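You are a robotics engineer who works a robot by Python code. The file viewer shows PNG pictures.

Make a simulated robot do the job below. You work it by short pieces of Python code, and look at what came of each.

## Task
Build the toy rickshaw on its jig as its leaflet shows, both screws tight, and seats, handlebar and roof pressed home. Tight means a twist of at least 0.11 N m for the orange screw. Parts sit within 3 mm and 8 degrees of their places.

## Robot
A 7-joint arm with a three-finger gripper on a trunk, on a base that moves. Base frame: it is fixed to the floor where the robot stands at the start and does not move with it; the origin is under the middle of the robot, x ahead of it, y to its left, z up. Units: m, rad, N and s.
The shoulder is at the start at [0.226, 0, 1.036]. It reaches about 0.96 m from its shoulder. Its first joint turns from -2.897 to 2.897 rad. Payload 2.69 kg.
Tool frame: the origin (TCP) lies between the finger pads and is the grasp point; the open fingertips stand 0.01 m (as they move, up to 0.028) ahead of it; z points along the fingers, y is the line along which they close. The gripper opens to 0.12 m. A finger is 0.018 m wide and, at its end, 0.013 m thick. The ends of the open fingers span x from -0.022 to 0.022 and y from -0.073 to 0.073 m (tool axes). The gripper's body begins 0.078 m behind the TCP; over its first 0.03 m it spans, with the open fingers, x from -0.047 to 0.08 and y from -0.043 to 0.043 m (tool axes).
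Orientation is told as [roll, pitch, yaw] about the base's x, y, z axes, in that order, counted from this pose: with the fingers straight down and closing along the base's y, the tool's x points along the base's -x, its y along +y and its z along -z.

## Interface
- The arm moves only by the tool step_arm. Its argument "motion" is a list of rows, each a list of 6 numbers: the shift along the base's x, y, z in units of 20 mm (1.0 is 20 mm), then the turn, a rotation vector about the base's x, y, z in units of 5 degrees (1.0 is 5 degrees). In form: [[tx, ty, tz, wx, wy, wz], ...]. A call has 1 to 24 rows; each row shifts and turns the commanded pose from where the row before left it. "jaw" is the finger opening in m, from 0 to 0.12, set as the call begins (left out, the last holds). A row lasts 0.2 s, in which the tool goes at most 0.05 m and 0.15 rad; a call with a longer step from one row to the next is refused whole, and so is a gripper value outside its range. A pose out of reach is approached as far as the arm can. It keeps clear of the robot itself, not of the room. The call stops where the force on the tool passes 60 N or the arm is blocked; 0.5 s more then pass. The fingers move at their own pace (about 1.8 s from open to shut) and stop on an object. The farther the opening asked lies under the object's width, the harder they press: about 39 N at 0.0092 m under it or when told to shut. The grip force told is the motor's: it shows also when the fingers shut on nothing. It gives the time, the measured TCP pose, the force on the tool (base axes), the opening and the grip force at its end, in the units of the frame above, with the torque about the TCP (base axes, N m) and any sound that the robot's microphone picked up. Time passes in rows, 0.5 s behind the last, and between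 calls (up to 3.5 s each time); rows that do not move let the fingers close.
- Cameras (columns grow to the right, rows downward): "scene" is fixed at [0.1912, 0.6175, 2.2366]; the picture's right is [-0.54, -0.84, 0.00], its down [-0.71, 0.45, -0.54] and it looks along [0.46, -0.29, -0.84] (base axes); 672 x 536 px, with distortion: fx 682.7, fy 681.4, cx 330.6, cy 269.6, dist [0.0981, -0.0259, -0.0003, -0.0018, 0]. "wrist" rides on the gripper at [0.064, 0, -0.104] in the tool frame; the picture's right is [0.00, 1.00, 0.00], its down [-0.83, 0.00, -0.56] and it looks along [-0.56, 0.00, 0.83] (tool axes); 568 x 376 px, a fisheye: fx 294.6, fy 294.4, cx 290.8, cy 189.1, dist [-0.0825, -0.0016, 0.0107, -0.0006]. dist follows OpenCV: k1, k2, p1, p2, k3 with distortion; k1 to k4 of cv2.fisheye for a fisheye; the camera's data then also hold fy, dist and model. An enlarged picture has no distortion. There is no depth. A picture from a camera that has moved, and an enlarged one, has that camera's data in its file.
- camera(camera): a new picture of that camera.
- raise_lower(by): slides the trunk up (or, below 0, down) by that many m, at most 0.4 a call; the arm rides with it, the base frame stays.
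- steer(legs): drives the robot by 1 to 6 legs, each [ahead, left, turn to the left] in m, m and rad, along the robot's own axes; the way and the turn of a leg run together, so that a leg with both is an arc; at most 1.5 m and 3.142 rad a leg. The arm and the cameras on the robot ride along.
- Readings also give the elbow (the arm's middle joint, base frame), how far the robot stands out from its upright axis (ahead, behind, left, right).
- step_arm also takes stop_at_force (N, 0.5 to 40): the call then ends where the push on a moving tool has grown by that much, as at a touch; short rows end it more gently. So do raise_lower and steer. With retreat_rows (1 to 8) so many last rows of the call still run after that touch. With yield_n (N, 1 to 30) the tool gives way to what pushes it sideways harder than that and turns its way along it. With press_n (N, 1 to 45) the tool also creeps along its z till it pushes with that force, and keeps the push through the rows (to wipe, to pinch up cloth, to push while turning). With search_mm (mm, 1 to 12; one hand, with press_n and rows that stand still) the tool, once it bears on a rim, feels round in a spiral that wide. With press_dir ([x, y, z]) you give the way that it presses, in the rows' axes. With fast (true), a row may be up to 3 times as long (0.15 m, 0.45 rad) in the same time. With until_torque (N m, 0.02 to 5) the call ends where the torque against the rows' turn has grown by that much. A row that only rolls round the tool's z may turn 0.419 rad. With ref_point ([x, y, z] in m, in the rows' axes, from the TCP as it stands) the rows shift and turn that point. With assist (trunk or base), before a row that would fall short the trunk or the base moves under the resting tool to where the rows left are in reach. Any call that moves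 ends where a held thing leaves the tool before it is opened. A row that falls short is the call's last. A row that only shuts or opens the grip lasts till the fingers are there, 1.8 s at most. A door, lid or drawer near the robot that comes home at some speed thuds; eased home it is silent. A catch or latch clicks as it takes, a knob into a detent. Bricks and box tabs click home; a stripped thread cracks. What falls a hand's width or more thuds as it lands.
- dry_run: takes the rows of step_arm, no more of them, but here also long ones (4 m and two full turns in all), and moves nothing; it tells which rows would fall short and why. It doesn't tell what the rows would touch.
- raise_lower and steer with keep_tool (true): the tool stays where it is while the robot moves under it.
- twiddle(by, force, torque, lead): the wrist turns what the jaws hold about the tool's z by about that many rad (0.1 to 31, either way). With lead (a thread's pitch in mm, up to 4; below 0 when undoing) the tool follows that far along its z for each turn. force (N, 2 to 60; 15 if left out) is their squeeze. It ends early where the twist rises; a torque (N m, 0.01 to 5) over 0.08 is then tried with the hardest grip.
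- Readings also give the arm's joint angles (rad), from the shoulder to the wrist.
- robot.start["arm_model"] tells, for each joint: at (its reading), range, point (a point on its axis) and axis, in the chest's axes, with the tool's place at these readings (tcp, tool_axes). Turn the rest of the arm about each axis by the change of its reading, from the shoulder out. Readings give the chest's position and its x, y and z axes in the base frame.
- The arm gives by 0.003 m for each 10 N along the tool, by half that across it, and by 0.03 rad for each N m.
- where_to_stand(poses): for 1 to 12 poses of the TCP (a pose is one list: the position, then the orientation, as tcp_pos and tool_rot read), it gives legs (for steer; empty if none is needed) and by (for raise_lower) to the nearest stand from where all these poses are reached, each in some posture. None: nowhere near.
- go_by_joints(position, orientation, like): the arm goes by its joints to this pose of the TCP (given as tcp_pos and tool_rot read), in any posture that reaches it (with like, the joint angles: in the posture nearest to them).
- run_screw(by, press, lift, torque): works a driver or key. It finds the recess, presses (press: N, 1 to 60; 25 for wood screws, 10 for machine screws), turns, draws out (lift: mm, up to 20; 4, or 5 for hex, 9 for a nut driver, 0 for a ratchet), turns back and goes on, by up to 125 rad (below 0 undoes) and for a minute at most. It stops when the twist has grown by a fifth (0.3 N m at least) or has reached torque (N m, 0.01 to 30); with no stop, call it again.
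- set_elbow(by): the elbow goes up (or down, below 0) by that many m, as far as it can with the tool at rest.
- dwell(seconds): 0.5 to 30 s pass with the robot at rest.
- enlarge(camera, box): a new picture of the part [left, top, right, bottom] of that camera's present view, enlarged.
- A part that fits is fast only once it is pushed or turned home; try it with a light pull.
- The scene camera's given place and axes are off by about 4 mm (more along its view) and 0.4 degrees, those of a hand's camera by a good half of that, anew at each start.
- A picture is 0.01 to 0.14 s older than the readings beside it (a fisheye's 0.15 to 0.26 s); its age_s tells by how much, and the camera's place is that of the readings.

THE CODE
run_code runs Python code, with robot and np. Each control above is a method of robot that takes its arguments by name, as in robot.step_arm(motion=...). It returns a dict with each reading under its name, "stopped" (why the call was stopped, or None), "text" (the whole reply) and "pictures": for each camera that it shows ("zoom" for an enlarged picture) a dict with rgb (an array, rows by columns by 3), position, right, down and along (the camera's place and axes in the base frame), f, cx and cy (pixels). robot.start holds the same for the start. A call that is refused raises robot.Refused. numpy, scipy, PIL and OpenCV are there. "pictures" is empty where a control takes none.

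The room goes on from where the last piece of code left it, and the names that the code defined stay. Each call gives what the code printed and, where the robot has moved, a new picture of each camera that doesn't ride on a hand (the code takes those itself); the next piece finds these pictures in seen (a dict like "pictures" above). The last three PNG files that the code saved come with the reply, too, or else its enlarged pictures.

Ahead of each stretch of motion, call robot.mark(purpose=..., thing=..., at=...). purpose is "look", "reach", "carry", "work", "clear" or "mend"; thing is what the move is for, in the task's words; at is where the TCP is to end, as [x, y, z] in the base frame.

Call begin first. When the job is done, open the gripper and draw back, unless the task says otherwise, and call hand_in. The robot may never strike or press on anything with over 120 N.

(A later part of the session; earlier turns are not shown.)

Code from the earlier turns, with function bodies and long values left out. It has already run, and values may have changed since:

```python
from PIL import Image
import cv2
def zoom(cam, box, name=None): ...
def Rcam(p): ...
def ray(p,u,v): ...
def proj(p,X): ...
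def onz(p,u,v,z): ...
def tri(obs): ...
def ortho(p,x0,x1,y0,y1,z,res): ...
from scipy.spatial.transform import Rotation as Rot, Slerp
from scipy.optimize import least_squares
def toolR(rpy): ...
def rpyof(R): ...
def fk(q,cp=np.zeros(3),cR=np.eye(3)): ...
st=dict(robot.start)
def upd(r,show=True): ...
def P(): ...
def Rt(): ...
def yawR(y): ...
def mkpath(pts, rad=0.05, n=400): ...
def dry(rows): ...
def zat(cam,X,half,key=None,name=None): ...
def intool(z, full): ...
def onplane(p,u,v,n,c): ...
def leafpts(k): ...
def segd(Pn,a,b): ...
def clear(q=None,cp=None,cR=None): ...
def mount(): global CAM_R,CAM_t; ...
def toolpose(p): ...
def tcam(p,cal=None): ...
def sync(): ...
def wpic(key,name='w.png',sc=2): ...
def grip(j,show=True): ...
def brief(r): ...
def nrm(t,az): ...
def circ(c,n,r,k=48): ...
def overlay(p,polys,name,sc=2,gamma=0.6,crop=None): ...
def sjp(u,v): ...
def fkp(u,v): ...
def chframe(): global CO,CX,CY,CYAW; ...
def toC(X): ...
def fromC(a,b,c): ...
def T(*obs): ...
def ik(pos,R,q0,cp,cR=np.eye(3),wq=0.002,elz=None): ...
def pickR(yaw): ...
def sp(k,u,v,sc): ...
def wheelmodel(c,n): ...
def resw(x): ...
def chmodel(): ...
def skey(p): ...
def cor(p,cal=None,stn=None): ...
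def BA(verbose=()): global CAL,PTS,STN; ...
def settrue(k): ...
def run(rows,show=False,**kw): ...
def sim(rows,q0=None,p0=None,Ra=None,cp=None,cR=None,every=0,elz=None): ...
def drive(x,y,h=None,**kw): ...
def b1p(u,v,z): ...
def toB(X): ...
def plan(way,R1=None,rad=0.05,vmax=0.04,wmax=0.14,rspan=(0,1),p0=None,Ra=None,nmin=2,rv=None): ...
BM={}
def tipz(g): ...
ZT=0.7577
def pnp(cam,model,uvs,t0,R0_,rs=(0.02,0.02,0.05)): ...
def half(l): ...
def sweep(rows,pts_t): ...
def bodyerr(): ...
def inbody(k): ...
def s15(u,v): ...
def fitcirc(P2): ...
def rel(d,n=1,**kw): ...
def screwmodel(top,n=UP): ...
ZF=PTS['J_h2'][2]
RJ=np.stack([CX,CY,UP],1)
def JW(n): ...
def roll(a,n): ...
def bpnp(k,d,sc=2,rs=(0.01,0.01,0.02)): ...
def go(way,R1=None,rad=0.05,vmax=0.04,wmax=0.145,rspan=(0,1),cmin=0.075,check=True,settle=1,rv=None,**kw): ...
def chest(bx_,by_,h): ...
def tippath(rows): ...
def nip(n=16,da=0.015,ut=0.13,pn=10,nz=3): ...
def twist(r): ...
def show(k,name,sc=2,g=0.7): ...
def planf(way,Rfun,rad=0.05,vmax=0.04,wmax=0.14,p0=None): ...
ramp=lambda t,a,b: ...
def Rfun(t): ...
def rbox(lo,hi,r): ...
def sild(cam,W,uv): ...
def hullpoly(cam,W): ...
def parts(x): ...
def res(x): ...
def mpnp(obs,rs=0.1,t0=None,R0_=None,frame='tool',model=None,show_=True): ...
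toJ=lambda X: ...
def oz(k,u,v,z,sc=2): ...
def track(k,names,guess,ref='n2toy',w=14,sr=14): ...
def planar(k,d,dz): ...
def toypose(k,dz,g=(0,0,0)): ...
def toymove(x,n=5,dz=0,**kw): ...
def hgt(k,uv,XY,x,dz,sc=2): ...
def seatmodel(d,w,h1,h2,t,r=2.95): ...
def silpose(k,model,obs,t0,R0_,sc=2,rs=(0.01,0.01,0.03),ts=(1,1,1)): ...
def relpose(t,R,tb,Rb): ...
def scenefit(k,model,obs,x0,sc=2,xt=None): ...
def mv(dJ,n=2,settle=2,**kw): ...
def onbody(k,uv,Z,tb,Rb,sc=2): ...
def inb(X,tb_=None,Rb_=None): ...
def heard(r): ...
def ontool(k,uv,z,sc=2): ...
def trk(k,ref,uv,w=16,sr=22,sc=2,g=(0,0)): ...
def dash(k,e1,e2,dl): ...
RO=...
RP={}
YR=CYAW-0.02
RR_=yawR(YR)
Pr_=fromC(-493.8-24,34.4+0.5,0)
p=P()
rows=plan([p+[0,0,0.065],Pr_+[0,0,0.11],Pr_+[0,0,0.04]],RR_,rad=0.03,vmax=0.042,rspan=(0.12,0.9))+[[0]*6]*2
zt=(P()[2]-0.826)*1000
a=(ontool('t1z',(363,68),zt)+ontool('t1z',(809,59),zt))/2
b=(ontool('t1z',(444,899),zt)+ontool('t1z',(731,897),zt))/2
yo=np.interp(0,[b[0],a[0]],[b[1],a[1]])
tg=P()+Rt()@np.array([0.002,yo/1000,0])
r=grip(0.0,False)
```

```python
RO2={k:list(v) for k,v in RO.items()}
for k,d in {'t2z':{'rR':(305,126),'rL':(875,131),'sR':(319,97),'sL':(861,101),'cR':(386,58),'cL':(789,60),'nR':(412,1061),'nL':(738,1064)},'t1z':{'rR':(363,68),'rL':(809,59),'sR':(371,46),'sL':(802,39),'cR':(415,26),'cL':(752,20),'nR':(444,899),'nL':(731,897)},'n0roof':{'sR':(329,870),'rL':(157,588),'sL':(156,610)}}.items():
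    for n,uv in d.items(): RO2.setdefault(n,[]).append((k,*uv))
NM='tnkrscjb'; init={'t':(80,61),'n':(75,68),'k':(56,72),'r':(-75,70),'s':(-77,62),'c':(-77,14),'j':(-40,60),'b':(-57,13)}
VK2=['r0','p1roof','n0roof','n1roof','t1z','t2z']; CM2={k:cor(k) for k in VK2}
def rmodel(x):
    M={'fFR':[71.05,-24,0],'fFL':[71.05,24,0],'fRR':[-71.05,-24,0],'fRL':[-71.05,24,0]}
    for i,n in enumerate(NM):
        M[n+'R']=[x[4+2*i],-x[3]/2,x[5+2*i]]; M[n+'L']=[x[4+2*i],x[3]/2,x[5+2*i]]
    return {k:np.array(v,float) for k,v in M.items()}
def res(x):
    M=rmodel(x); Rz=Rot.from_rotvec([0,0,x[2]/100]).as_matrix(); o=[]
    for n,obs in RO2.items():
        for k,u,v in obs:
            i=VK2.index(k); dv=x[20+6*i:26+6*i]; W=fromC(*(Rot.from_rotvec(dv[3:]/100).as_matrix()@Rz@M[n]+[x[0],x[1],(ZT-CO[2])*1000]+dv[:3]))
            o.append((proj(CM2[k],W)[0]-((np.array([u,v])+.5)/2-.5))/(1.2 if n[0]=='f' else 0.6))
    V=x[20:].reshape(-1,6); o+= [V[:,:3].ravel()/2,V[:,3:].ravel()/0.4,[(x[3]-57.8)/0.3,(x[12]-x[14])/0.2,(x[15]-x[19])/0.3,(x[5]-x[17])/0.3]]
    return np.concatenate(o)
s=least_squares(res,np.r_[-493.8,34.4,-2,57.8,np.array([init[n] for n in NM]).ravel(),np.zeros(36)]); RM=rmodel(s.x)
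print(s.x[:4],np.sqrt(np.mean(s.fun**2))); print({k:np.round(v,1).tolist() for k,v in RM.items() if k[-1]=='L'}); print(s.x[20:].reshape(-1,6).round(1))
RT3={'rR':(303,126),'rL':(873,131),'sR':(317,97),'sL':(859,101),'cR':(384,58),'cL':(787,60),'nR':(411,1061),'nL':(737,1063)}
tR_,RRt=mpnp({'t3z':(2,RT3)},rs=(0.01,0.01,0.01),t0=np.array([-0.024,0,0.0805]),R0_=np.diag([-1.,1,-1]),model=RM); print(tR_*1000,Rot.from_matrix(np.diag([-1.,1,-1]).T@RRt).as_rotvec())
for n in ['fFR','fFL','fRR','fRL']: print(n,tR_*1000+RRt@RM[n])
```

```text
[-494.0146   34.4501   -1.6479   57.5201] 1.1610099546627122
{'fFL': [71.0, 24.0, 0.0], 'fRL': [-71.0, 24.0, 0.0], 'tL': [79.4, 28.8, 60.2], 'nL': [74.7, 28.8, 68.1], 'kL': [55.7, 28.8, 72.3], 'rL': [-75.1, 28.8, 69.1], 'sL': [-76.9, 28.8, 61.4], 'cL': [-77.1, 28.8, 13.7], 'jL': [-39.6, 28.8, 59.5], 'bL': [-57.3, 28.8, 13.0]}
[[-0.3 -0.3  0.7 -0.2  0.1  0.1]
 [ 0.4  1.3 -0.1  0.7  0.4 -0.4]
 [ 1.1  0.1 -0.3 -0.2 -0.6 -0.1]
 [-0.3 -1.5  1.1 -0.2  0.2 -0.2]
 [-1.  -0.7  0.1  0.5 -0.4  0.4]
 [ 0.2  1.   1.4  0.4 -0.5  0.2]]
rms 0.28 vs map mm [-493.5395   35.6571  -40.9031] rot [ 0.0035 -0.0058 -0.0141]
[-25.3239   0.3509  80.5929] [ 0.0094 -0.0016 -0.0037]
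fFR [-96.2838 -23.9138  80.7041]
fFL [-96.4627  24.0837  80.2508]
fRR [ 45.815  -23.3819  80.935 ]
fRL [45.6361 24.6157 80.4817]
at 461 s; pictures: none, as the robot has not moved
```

```python
Rm=yawR(CYAW+0.001)
Pm=JW([-16.5-0.4,-0.2,44.5+7])-Rm@tR_; print(Pm)
robot.mark(purpose='carry',thing='roof',at=(Pm-[0,0,0.013]).tolist())
p=P()
rows=plan([[p[0],p[1],0.975],[Pm[0],Pm[1],0.972],Pm],Rm,rad=0.035,vmax=0.042,rspan=(0.15,0.85))+[[0]*6]*2
sim(rows,every=5); assert sim.emax<0.002 and sim.cmin>0.075
pp=p.copy()
for r_ in rows: pp=pp+np.array(r_[:3])*0.02; print(np.round(toJ(pp+Rm@np.array([-0.0964,0,0.0806]))).astype(int),end=' ')
assert len(rows)<=24
r=run(rows); brief(r); sync()
wpic('t4','w.png'); zat('wrist',(291,170),125,'t4z'); show('t4z','a.png',2)
zat('scene',JW([-10,0,50]),52,'t4s'); show('t4s','b.png',2)
```

```text
[0.8094 0.0418 0.9323]
0 [0.804  0.5202 0.8502] [-1.52  1.64  1.54  1.25 -1.63 -1.63  1.75] 0.0 elb [0.47 0.39 1.07] {'rick': 0.114, 'ele': 0.53, 'lan': 0.822}
5 [0.8048 0.4541 0.9746] [-1.53  1.81  1.4   1.38 -1.78 -1.78  1.59] 0.0 elb [0.46 0.38 1.13] {'rick': 0.18, 'ele': 0.53, 'lan': 0.799}
10 [0.8071 0.2451 0.9733] [-1.49  1.86  1.33  1.89 -1.93 -1.7   1.02] 0.0 elb [0.48 0.38 1.15] {'rick': 0.192, 'ele': 0.46, 'lan': 0.623}
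15 [0.8093 0.0494 0.9619] [-1.16  1.96  1.35  2.07 -2.02 -1.57  0.52] 0.0 elb [0.58 0.33 1.18] {'rick': 0.28, 'ele': 0.269, 'lan': 0.479}
19 [0.8094 0.0418 0.9323] [-1.14  1.93  1.41  2.1  -1.96 -1.52  0.49] 0.0 elb [0.58 0.33 1.17] {'rick': 0.275, 'ele': 0.258, 'lan': 0.463}
rows 20 emax 0.0 cmin 0.114
[-423   36  -31] [-423   36  -10] [-423   36   22] [-423   36   63] [-398   34   93] [-357   31   94] [-315   28   94] [-273   25   93] [-232   21   93] [-190   18   93] [-148   15   93] [-107   12   92] [-65   9  92] [-23   5  92] [18  2 91] [47  0 81] [54  0 62] [54  0 51] [54  0 51] [54  0 51] {'stopped': None, 't': 464.9, 'tcp_pos': [0.8103, 0.0426, 0.9331], 'tool_rot': [0.001, 0.0, -1.484], 'force': [0.4, 0.0, -0.7], 'moment': [-0.03, -0.02, -0.01], 'finger_gap': 0.058, 'grip_force': 37.4, 'joint angles': [-1.119, 1.864, 1.37, 2.098, -1.925, -1.592, 0.464], 'elbow': [0.5941, 0.3298, 1.1513]} ['mean force: [-0.57, -0.11, -0.73]']
at 465 s; pictures: scene, w.png, a.png, b.png
```

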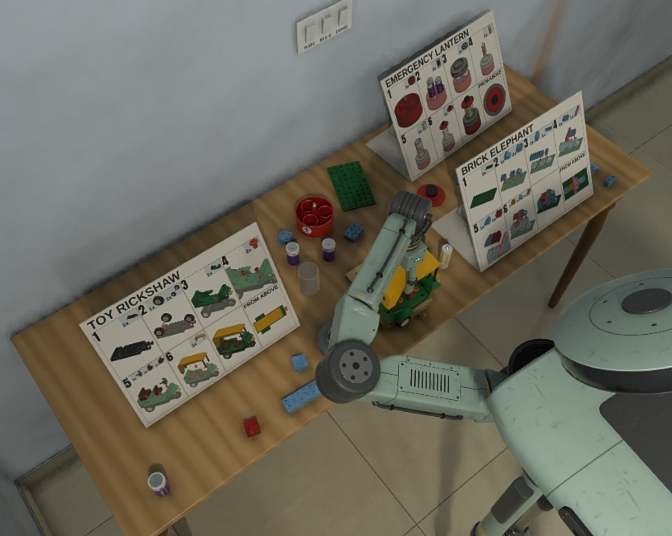

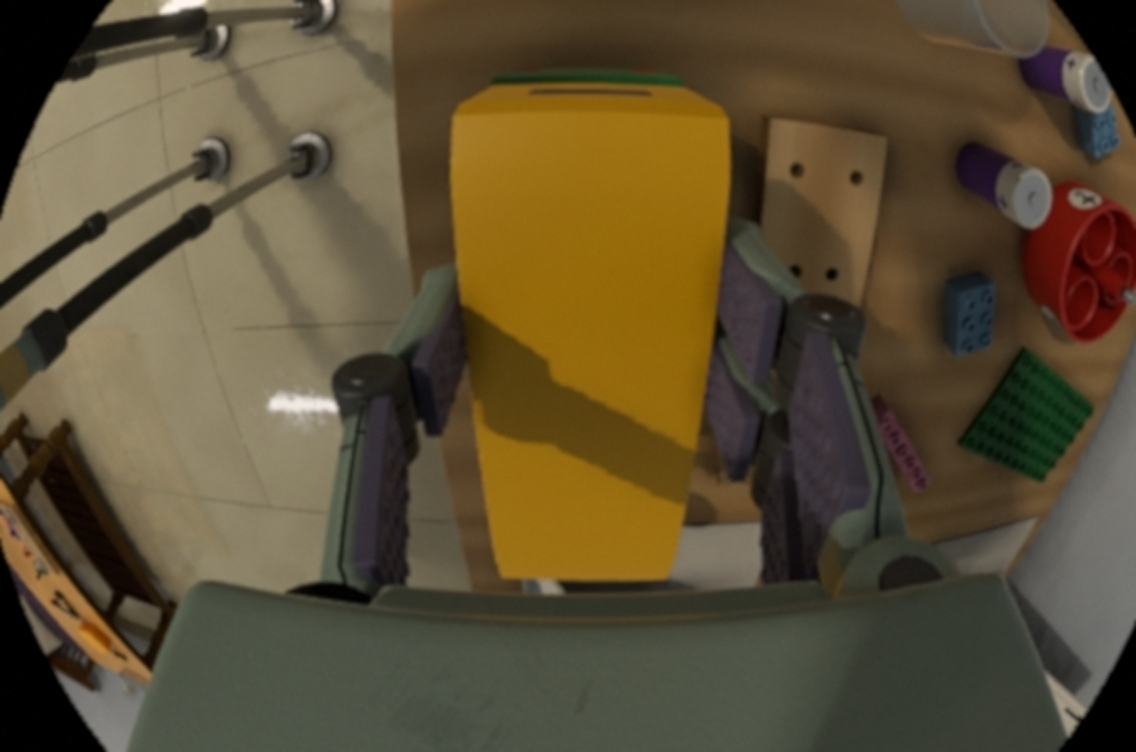

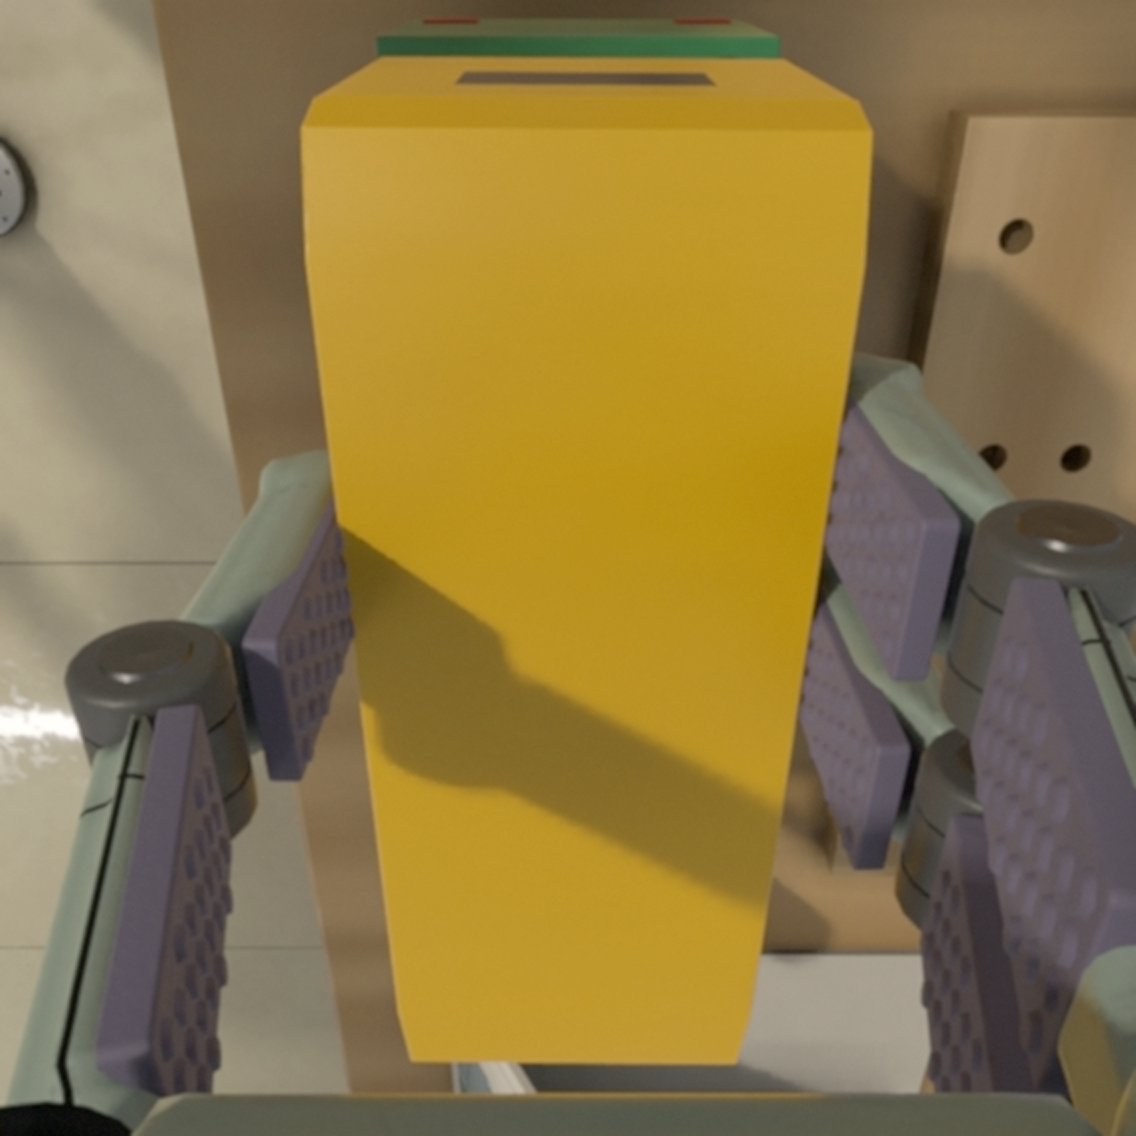

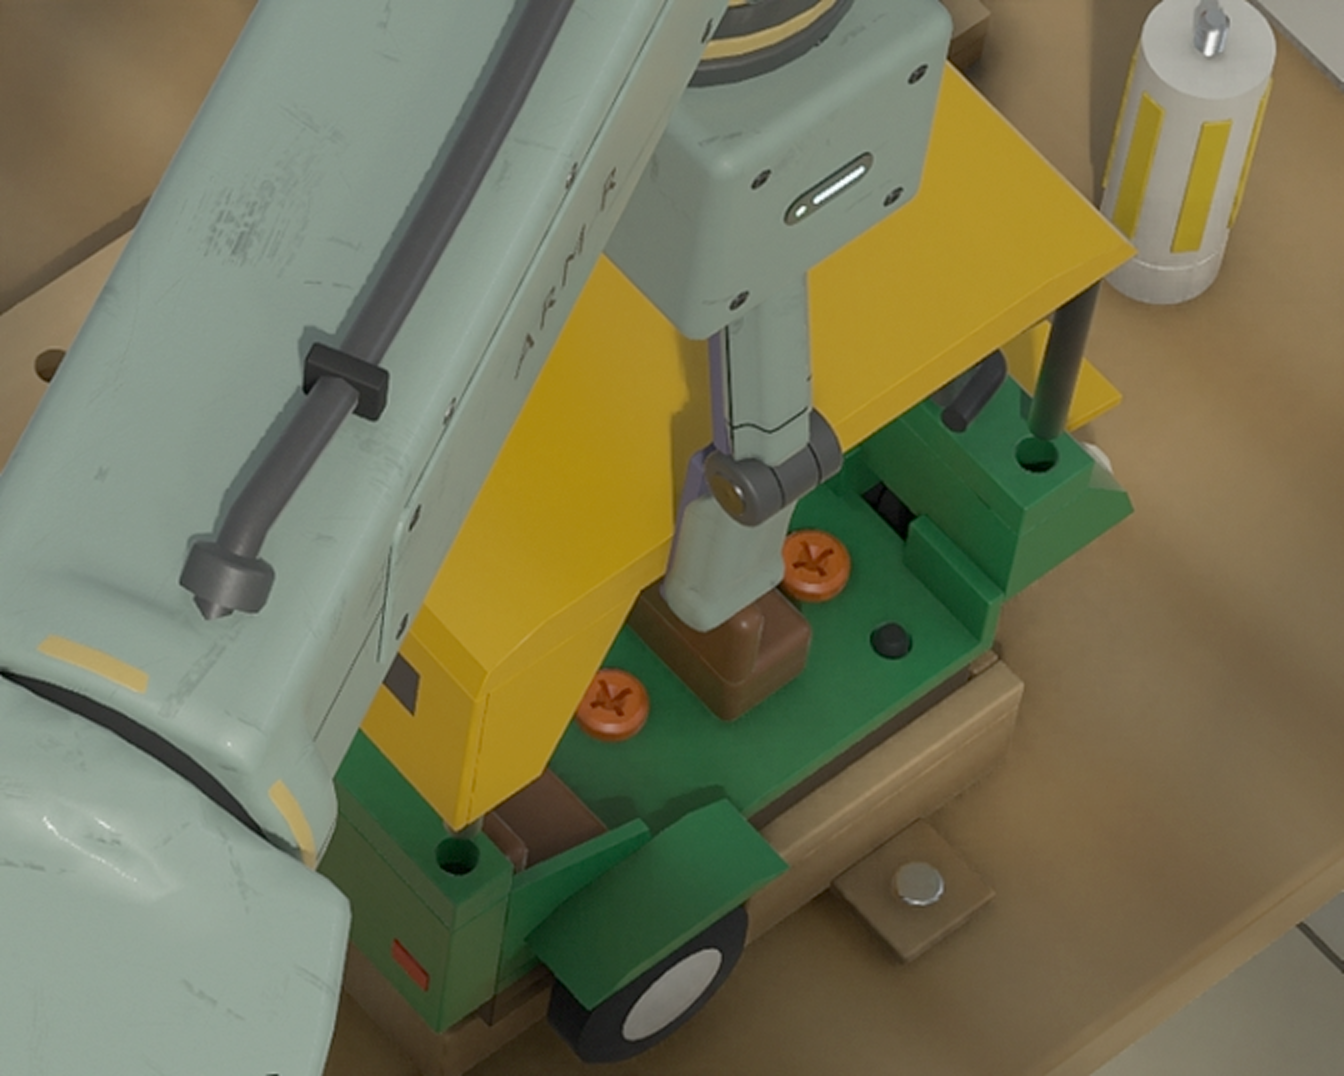

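```python
def pinpics(tag):
    ims=[]
    for n in ['E_R','D_R']:
        z=zat('scene',JW(BM[n]+[0,0,6]),12,tag+n); c=cor(tag+n); im=(255*(z['rgb']/255.)**0.55).astype(np.uint8)
        ims.append(im)
    Image.fromarray(np.hstack(ims)).save('b.png')
pinpics('t4')
zat('wrist',(295,62),62,'t4r'); show('t4r','a.png',2)
```

```text
at 465 s; pictures: b.png, a.png
```

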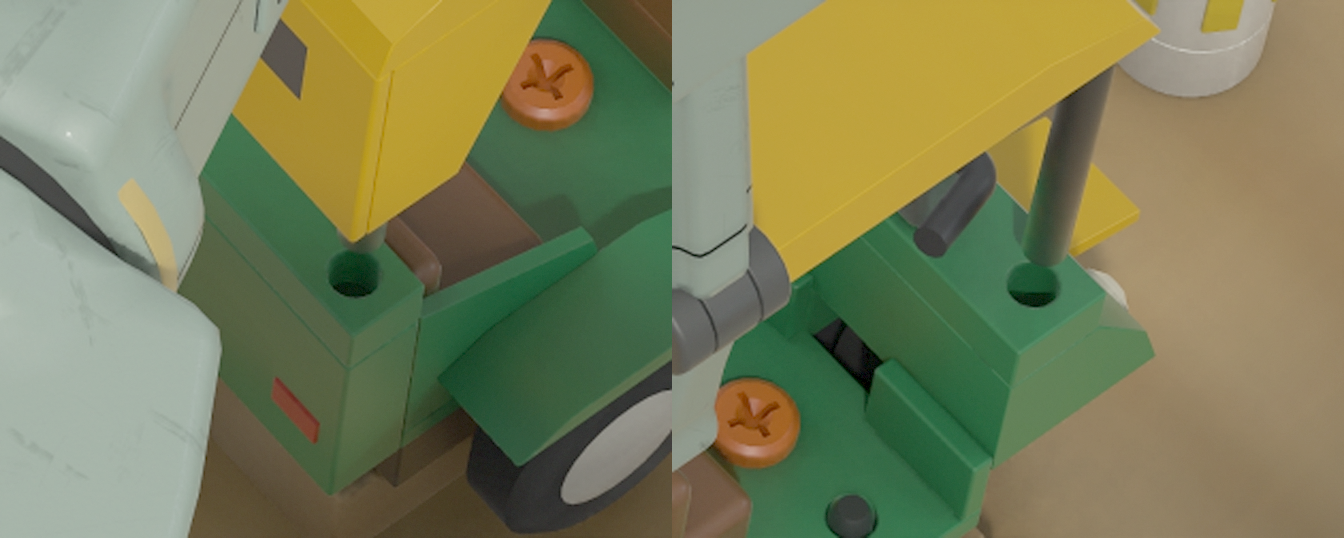

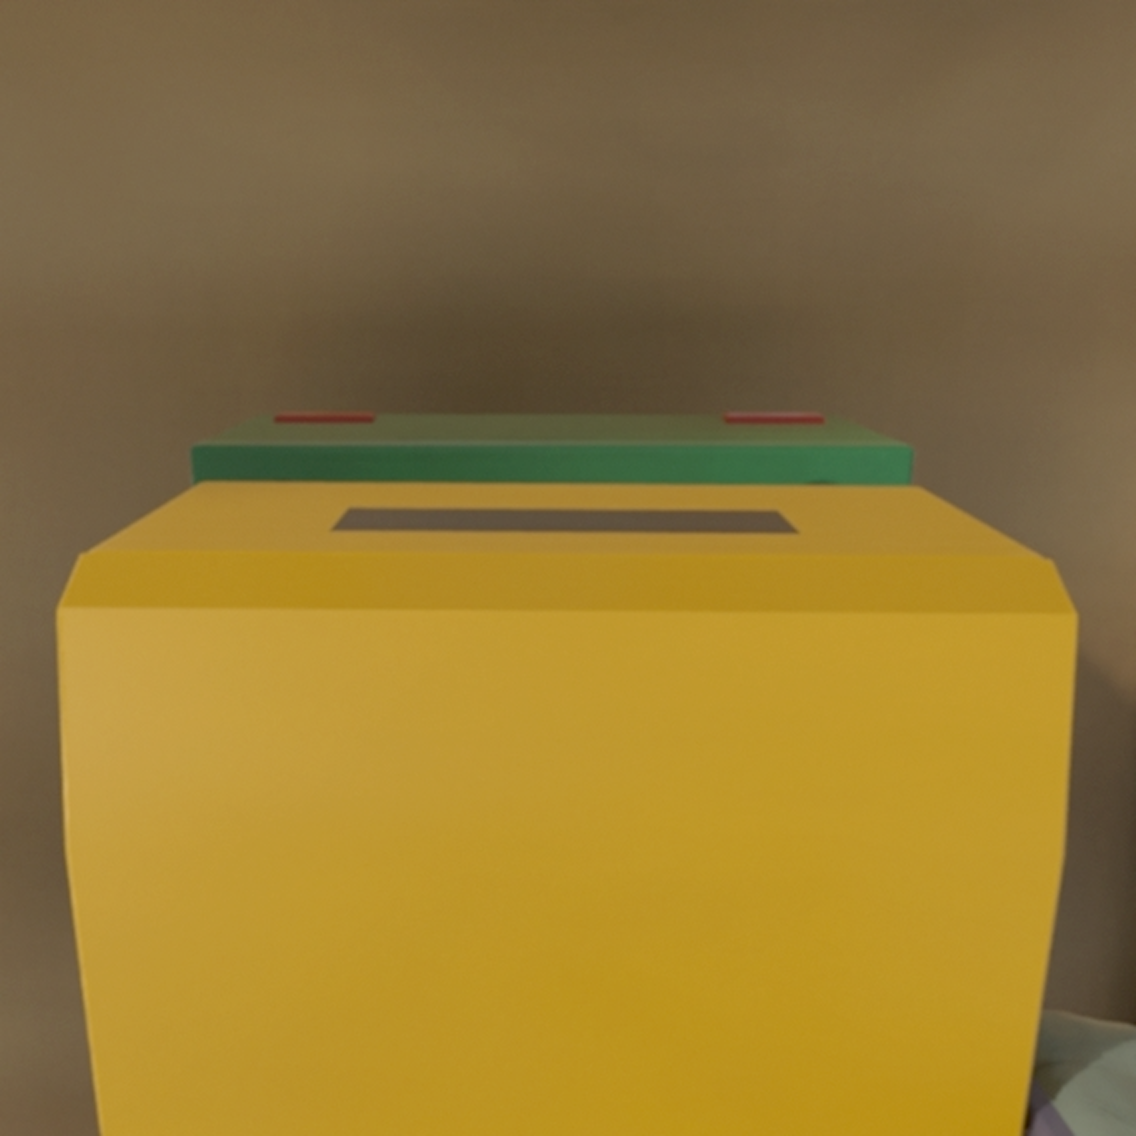

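```python
from scipy.optimize import brentq
def rearwall(k,a,b):
    z=brentq(lambda z: np.linalg.norm(ontool(k,a,z)-ontool(k,b,z))-63.5,50,130); A=ontool(k,a,z); B=ontool(k,b,z); m=(A+B)/2
    pin=tR_*1000+RRt@np.array([-71.05,0,0]); print('wall depth',round(z,1),'pins above',round(z-pin[2],1),'rear pins minus holes: X',round(-(pin[0]-(m[0]-6.6)),2),'Y',round(pin[1]-m[1],2),'yaw',round(np.arctan2((A-B)[0],(B-A)[1]),4))
rearwall('t4r',(192,446),(913,448))
zc=(tR_*1000+RRt@RM['cL'])[2]; A=ontool('t4r',(202,481),zc); B=ontool('t4r',(922,486),zc); print(A,B,np.arctan2((A-B)[0],(B-A)[1]))
print('hole rim',ontool('t4r',(821,480),87))
def side(k,hole,pin,h):
    c=cor(k); H=onz(c,*hole,ZF+0.0445); Q=onz(c,*pin,ZF+0.0445+h/1000); return (RJ.T@(Q-H)*1000)[:2].round(2)
for h in (9,10,11,12): print(h,'rear',side('t4E_R',(354,274),(364,234),h),'front',side('t4D_R',(1034-672,285),(1046-672,246),h))
```

```text
wall depth 87.5 pins above 6.7 rear pins minus holes: X 0.92 Y 0.78 yaw 0.0004
[ 52.0853 -28.2468  66.7445] [51.8512 29.0394 66.7445] 0.004085599902034592
hole rim [50.7823 23.6308 87.    ]
9 rear [1.68 0.72] front [1.37 0.54]
10 rear [1.26 0.33] front [0.85 0.15]
11 rear [ 0.84 -0.05] front [ 0.33 -0.24]
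12 rear [ 0.42 -0.44] front [-0.2  -0.63]
at 465 s; pictures: none, as the robot has not moved
```

```python
mv([-0.9,-0.6,-6],2)
pinpics('t5'); zat('wrist',(295,62),62,'t5r'); show('t5r','a.png',2)
```

```text
{'stopped': None, 't': 465.9, 'tcp_pos': [0.8078, 0.0419, 0.9253], 'tool_rot': [0.0, 0.001, -1.484], 'force': [0.2, -0.2, 0.3], 'moment': [0.0, -0.01, -0.02], 'finger_gap': 0.058, 'grip_force': 37.5, 'joint angles': [-1.124, 1.869, 1.389, 2.108, -1.92, -1.571, 0.466], 'elbow': [0.5897, 0.333, 1.1477]} ['mean force: [-0.08, 0.0, -0.33]']
at 466 s; pictures: scene, b.png, a.png
```

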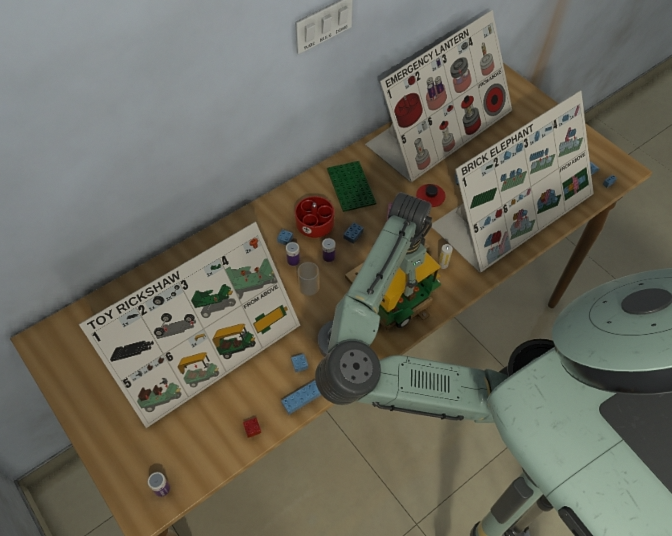

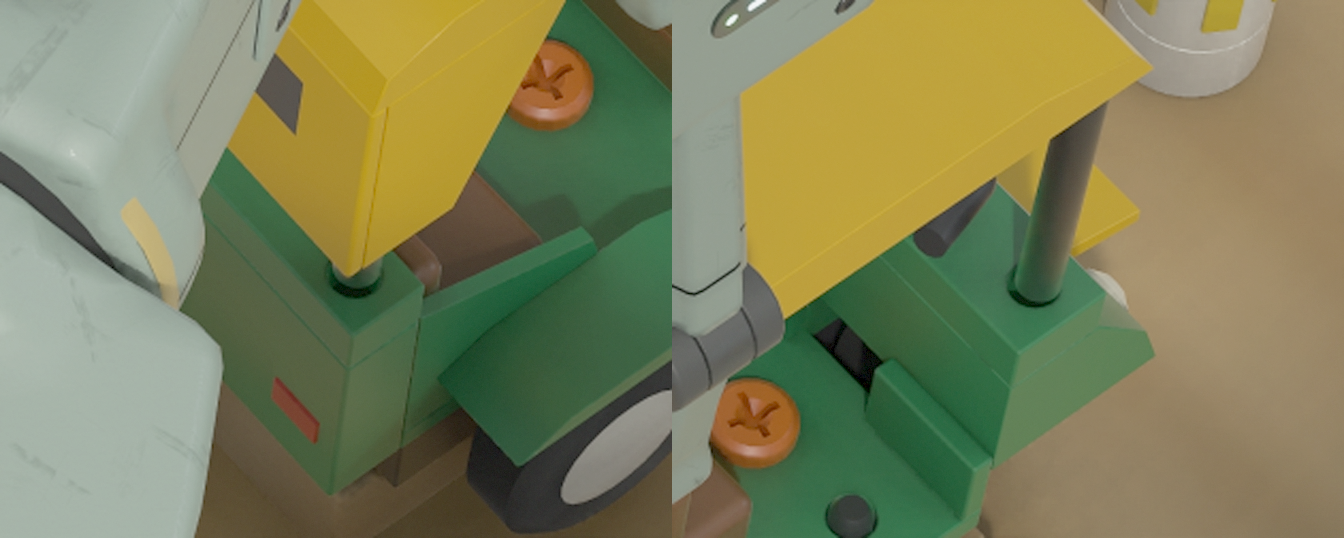

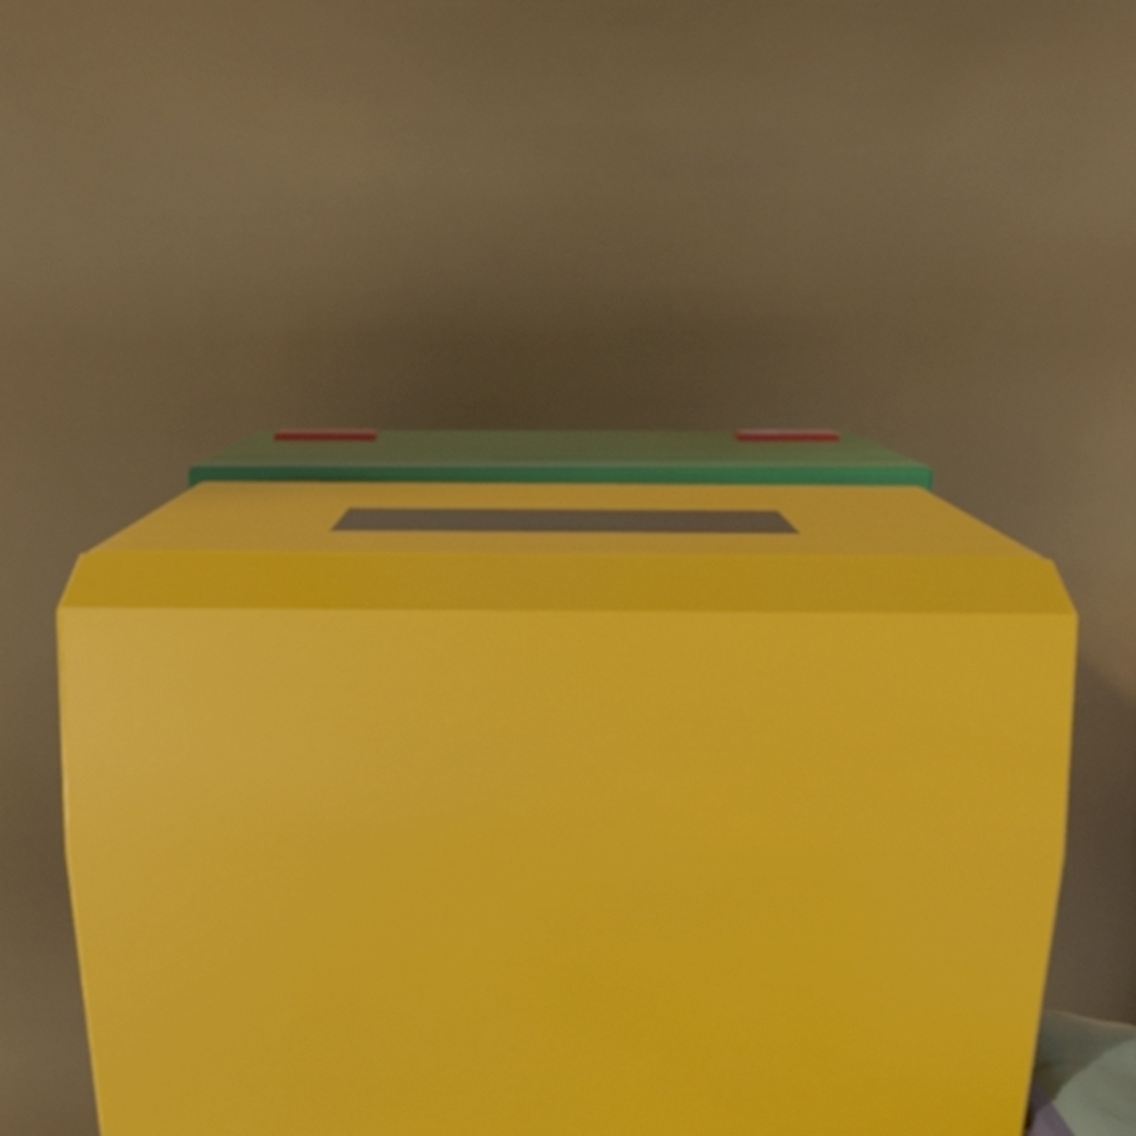

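```python
rearwall('t5r',(189,466),(932,468))
robot.mark(purpose='work',thing='roof (press home)',at=(P()-[0,0,0.008]).tolist())
r=run([[0,0,-0.1,0,0,0]]*8+[[0]*6]*2,stop_at_force=18); brief(r); heard(r); sync()
pinpics('t6'); zat('wrist',(295,62),62,'t6r'); show('t6r','a.png',2)
zat('scene',JW([-10,0,50]),52,'t6s'); show('t6s','c.png',2)
```

```text
wall depth 80.7 pins above -0.1 rear pins minus holes: X -0.16 Y 0.16 yaw 0.0003
{'stopped': None, 't': 468.0, 'tcp_pos': [0.8088, 0.0423, 0.9144], 'tool_rot': [-0.003, -0.002, -1.485], 'force': [1.0, 1.4, 15.0], 'moment': [-0.2, 0.37, -0.03], 'finger_gap': 0.058, 'grip_force': 37.6, 'joint angles': [-1.124, 1.852, 1.407, 2.115, -1.899, -1.562, 0.463], 'elbow': [0.5928, 0.3349, 1.1452]} ['mean force: [0.94, 0.81, 14.93]', 'heard: snap']
heard: snap
at 468 s; pictures: scene, b.png, a.png, c.png
```

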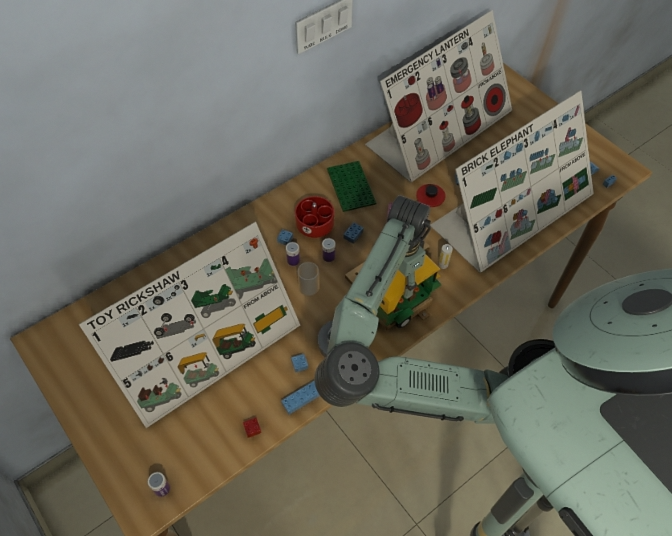

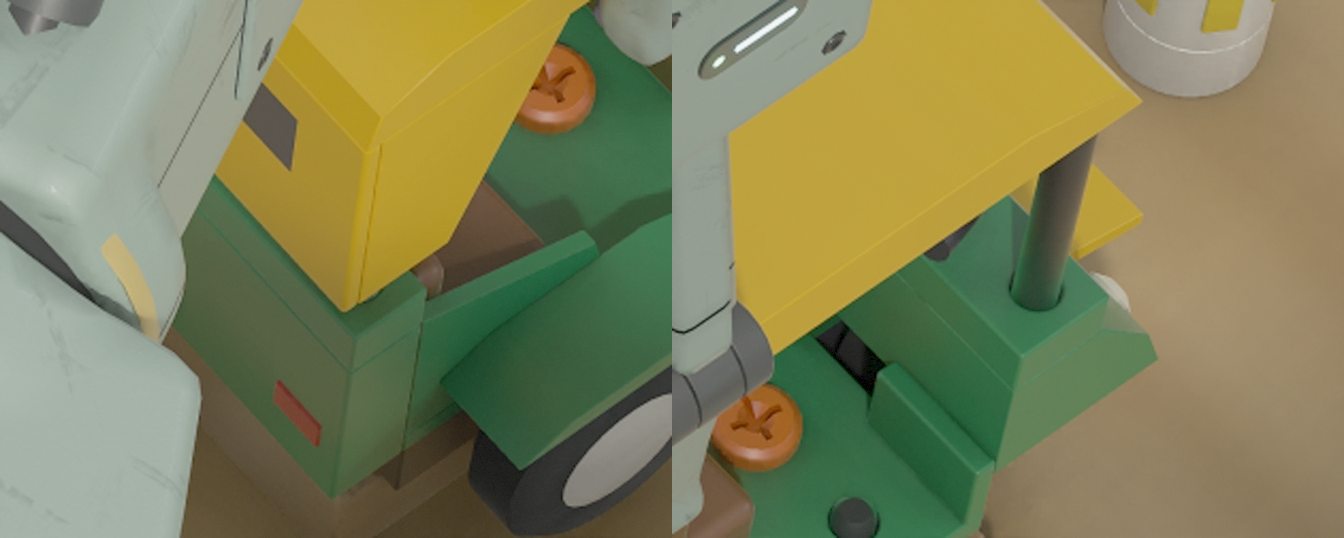

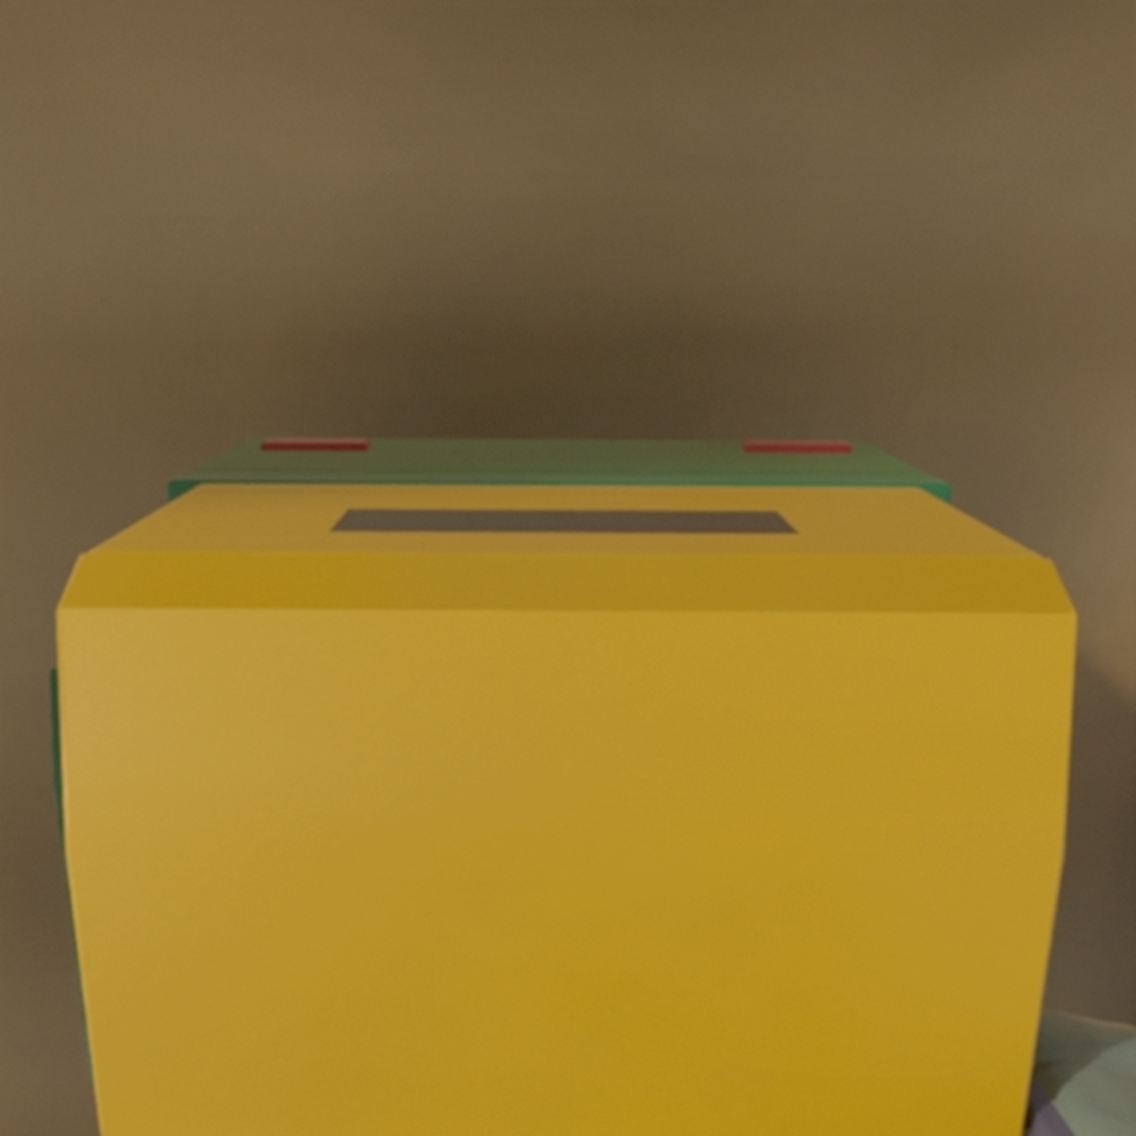

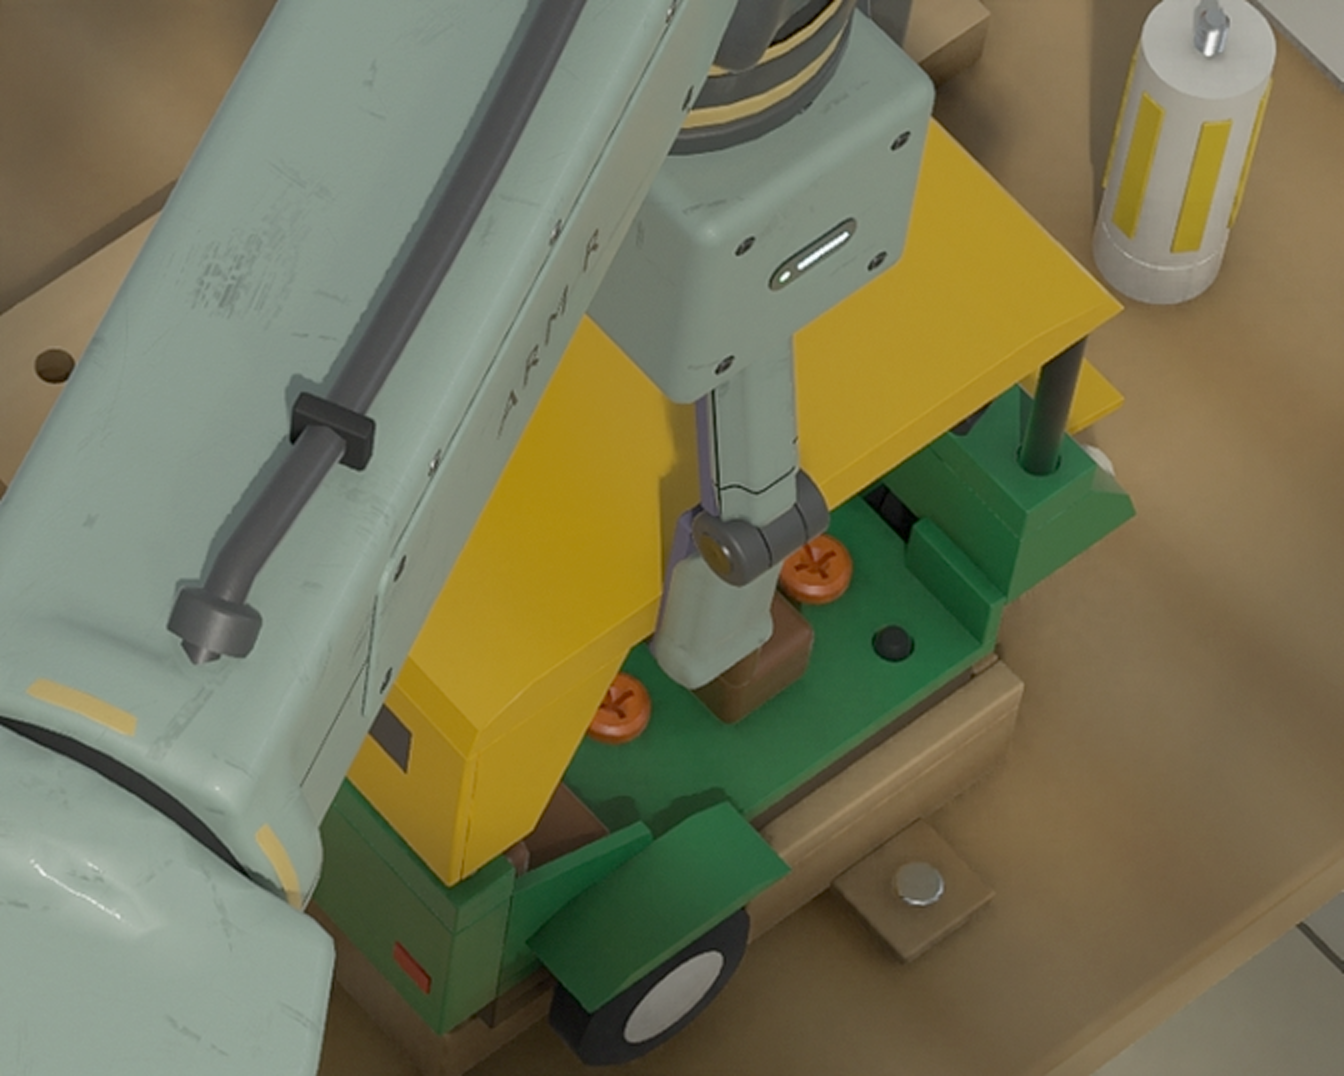

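```python
rearwall('t6r',(168,481),(951,484))
r=mv([0,0,8.5],3); heard(r)
zat('wrist',(295,62),62,'t7r')
for uv in [(315,446),(797,447),(175,486)]: print(uv,np.round(np.array(trk('t7r','t6r',uv,w=30))-uv,1))
pinpics('t7')
```

```text
wall depth 70.2 pins above -10.5 rear pins minus holes: X -0.54 Y 0.37 yaw 0.0014
{'stopped': None, 't': 469.1, 'tcp_pos': [0.8088, 0.0424, 0.9175], 'tool_rot': [0.003, 0.002, -1.483], 'force': [-1.3, -1.2, -4.2], 'moment': [-0.15, 0.09, 0.0], 'finger_gap': 0.058, 'grip_force': 38.2, 'joint angles': [-1.126, 1.852, 1.4, 2.119, -1.897, -1.564, 0.459], 'elbow': [0.593, 0.334, 1.1408]} ['mean force: [-0.44, -0.94, -3.89]']
heard: None
(315, 446) [-0.   0.4]
(797, 447) [-0.6  0.3]
(175, 486) [0.3 0.3]
at 469 s; pictures: scene, b.png
```

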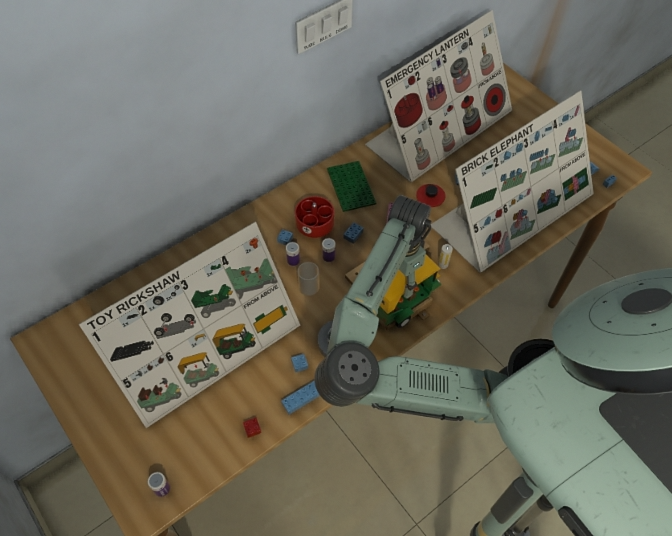

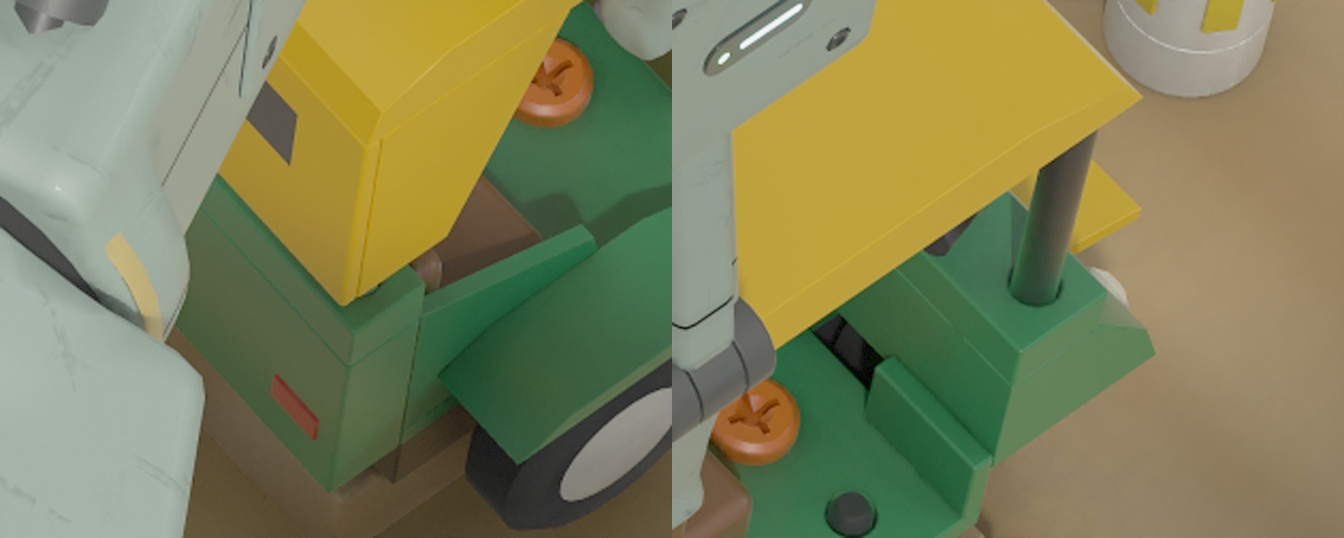

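```python
r=mv([0,0,-5],2,settle=1)
Pe=np.array([0.77,0.21,1.01])
robot.mark(purpose='clear',thing='roof',at=Pe.tolist())
r=grip(0.08,False); brief(r); sync()
assert r['finger_gap']>0.074
r=go([P()+[0,0,0.075],Pe],rad=0.035,vmax=0.035,settle=2)
wpic('z1','w.png'); zat('wrist',JW([-40,0,25]),60,'z1z'); show('z1z','a.png',2)
x9=toypose('z1toy',0,(0,0,0)); zat('scene',JW([-10,0,35]),52,'z1s'); show('z1s','b.png',2)
z=zoom('scene',[205,315,265,365]); im=cv2.resize(z['rgb'],None,fx=2,fy=2,interpolation=cv2.INTER_CUBIC); M=cv2.getRotationMatrix2D((672,538),-32,1); Image.fromarray(cv2.warpAffine((255*(im/255.)**0.7).astype(np.uint8),M,(1344,1076))).save('c.png')
```

```text
{'stopped': None, 't': 469.8, 'tcp_pos': [0.8085, 0.0435, 0.9167], 'tool_rot': [0.001, 0.0, -1.483], 'force': [-0.6, -0.8, 4.1], 'moment': [-0.22, 0.27, -0.01], 'finger_gap': 0.058, 'grip_force': 37.2, 'joint angles': [-1.124, 1.848, 1.403, 2.117, -1.895, -1.564, 0.461], 'elbow': [0.5947, 0.336, 1.1427]} []
{'stopped': None, 't': 471.8, 'tcp_pos': [0.8094, 0.043, 0.9197], 'tool_rot': [0.002, 0.006, -1.483], 'force': [0.1, 0.3, 0.3], 'moment': [-0.01, -0.02, 0.01], 'finger_gap': 0.0798, 'grip_force': 0.1, 'joint angles': [-1.122, 1.855, 1.395, 2.114, -1.899, -1.573, 0.457], 'elbow': [0.5916, 0.3297, 1.1451]} ['mean force: [-0.01, 0.04, 0.11]']
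9 [0.77 0.21 1.01] [-1.5   1.83  1.16  2.   -1.98 -1.82  0.87] 0.0 elb [0.47 0.38 1.14] {'rick': 0.247, 'ele': 0.438, 'lan': 0.63}
rows 10 emax 0.0 cmin 0.247
{'stopped': None, 't': 474.9, 'tcp_pos': [0.7674, 0.2062, 1.0018], 'tool_rot': [0.002, 0.006, -1.483], 'force': [0.0, -0.7, -0.9], 'moment': [0.03, -0.01, 0.01], 'finger_gap': 0.0798, 'grip_force': 0.0, 'joint angles': [-1.518, 1.85, 1.185, 2.023, -1.993, -1.78, 0.871], 'elbow': [0.4653, 0.3784, 1.1488]} ['mean force: [0.17, -0.1, -0.2]']
lost E_R 0.343385
lost B_s1 0.3954692
lost B_s2 0.38921726
lost D_L 0.16119485
lost D_M 0.15739942
lost D_R 0.6956508
z1toy X,Y,yaw,res [-0.7304 -0.3156  0.      0.    ]
rms 0.0 vs map mm [-0.6332 -0.1243 -0.3542] rot [ 0.  0. -0.]
at 475 s; pictures: scene, a.png, b.png, c.png
```

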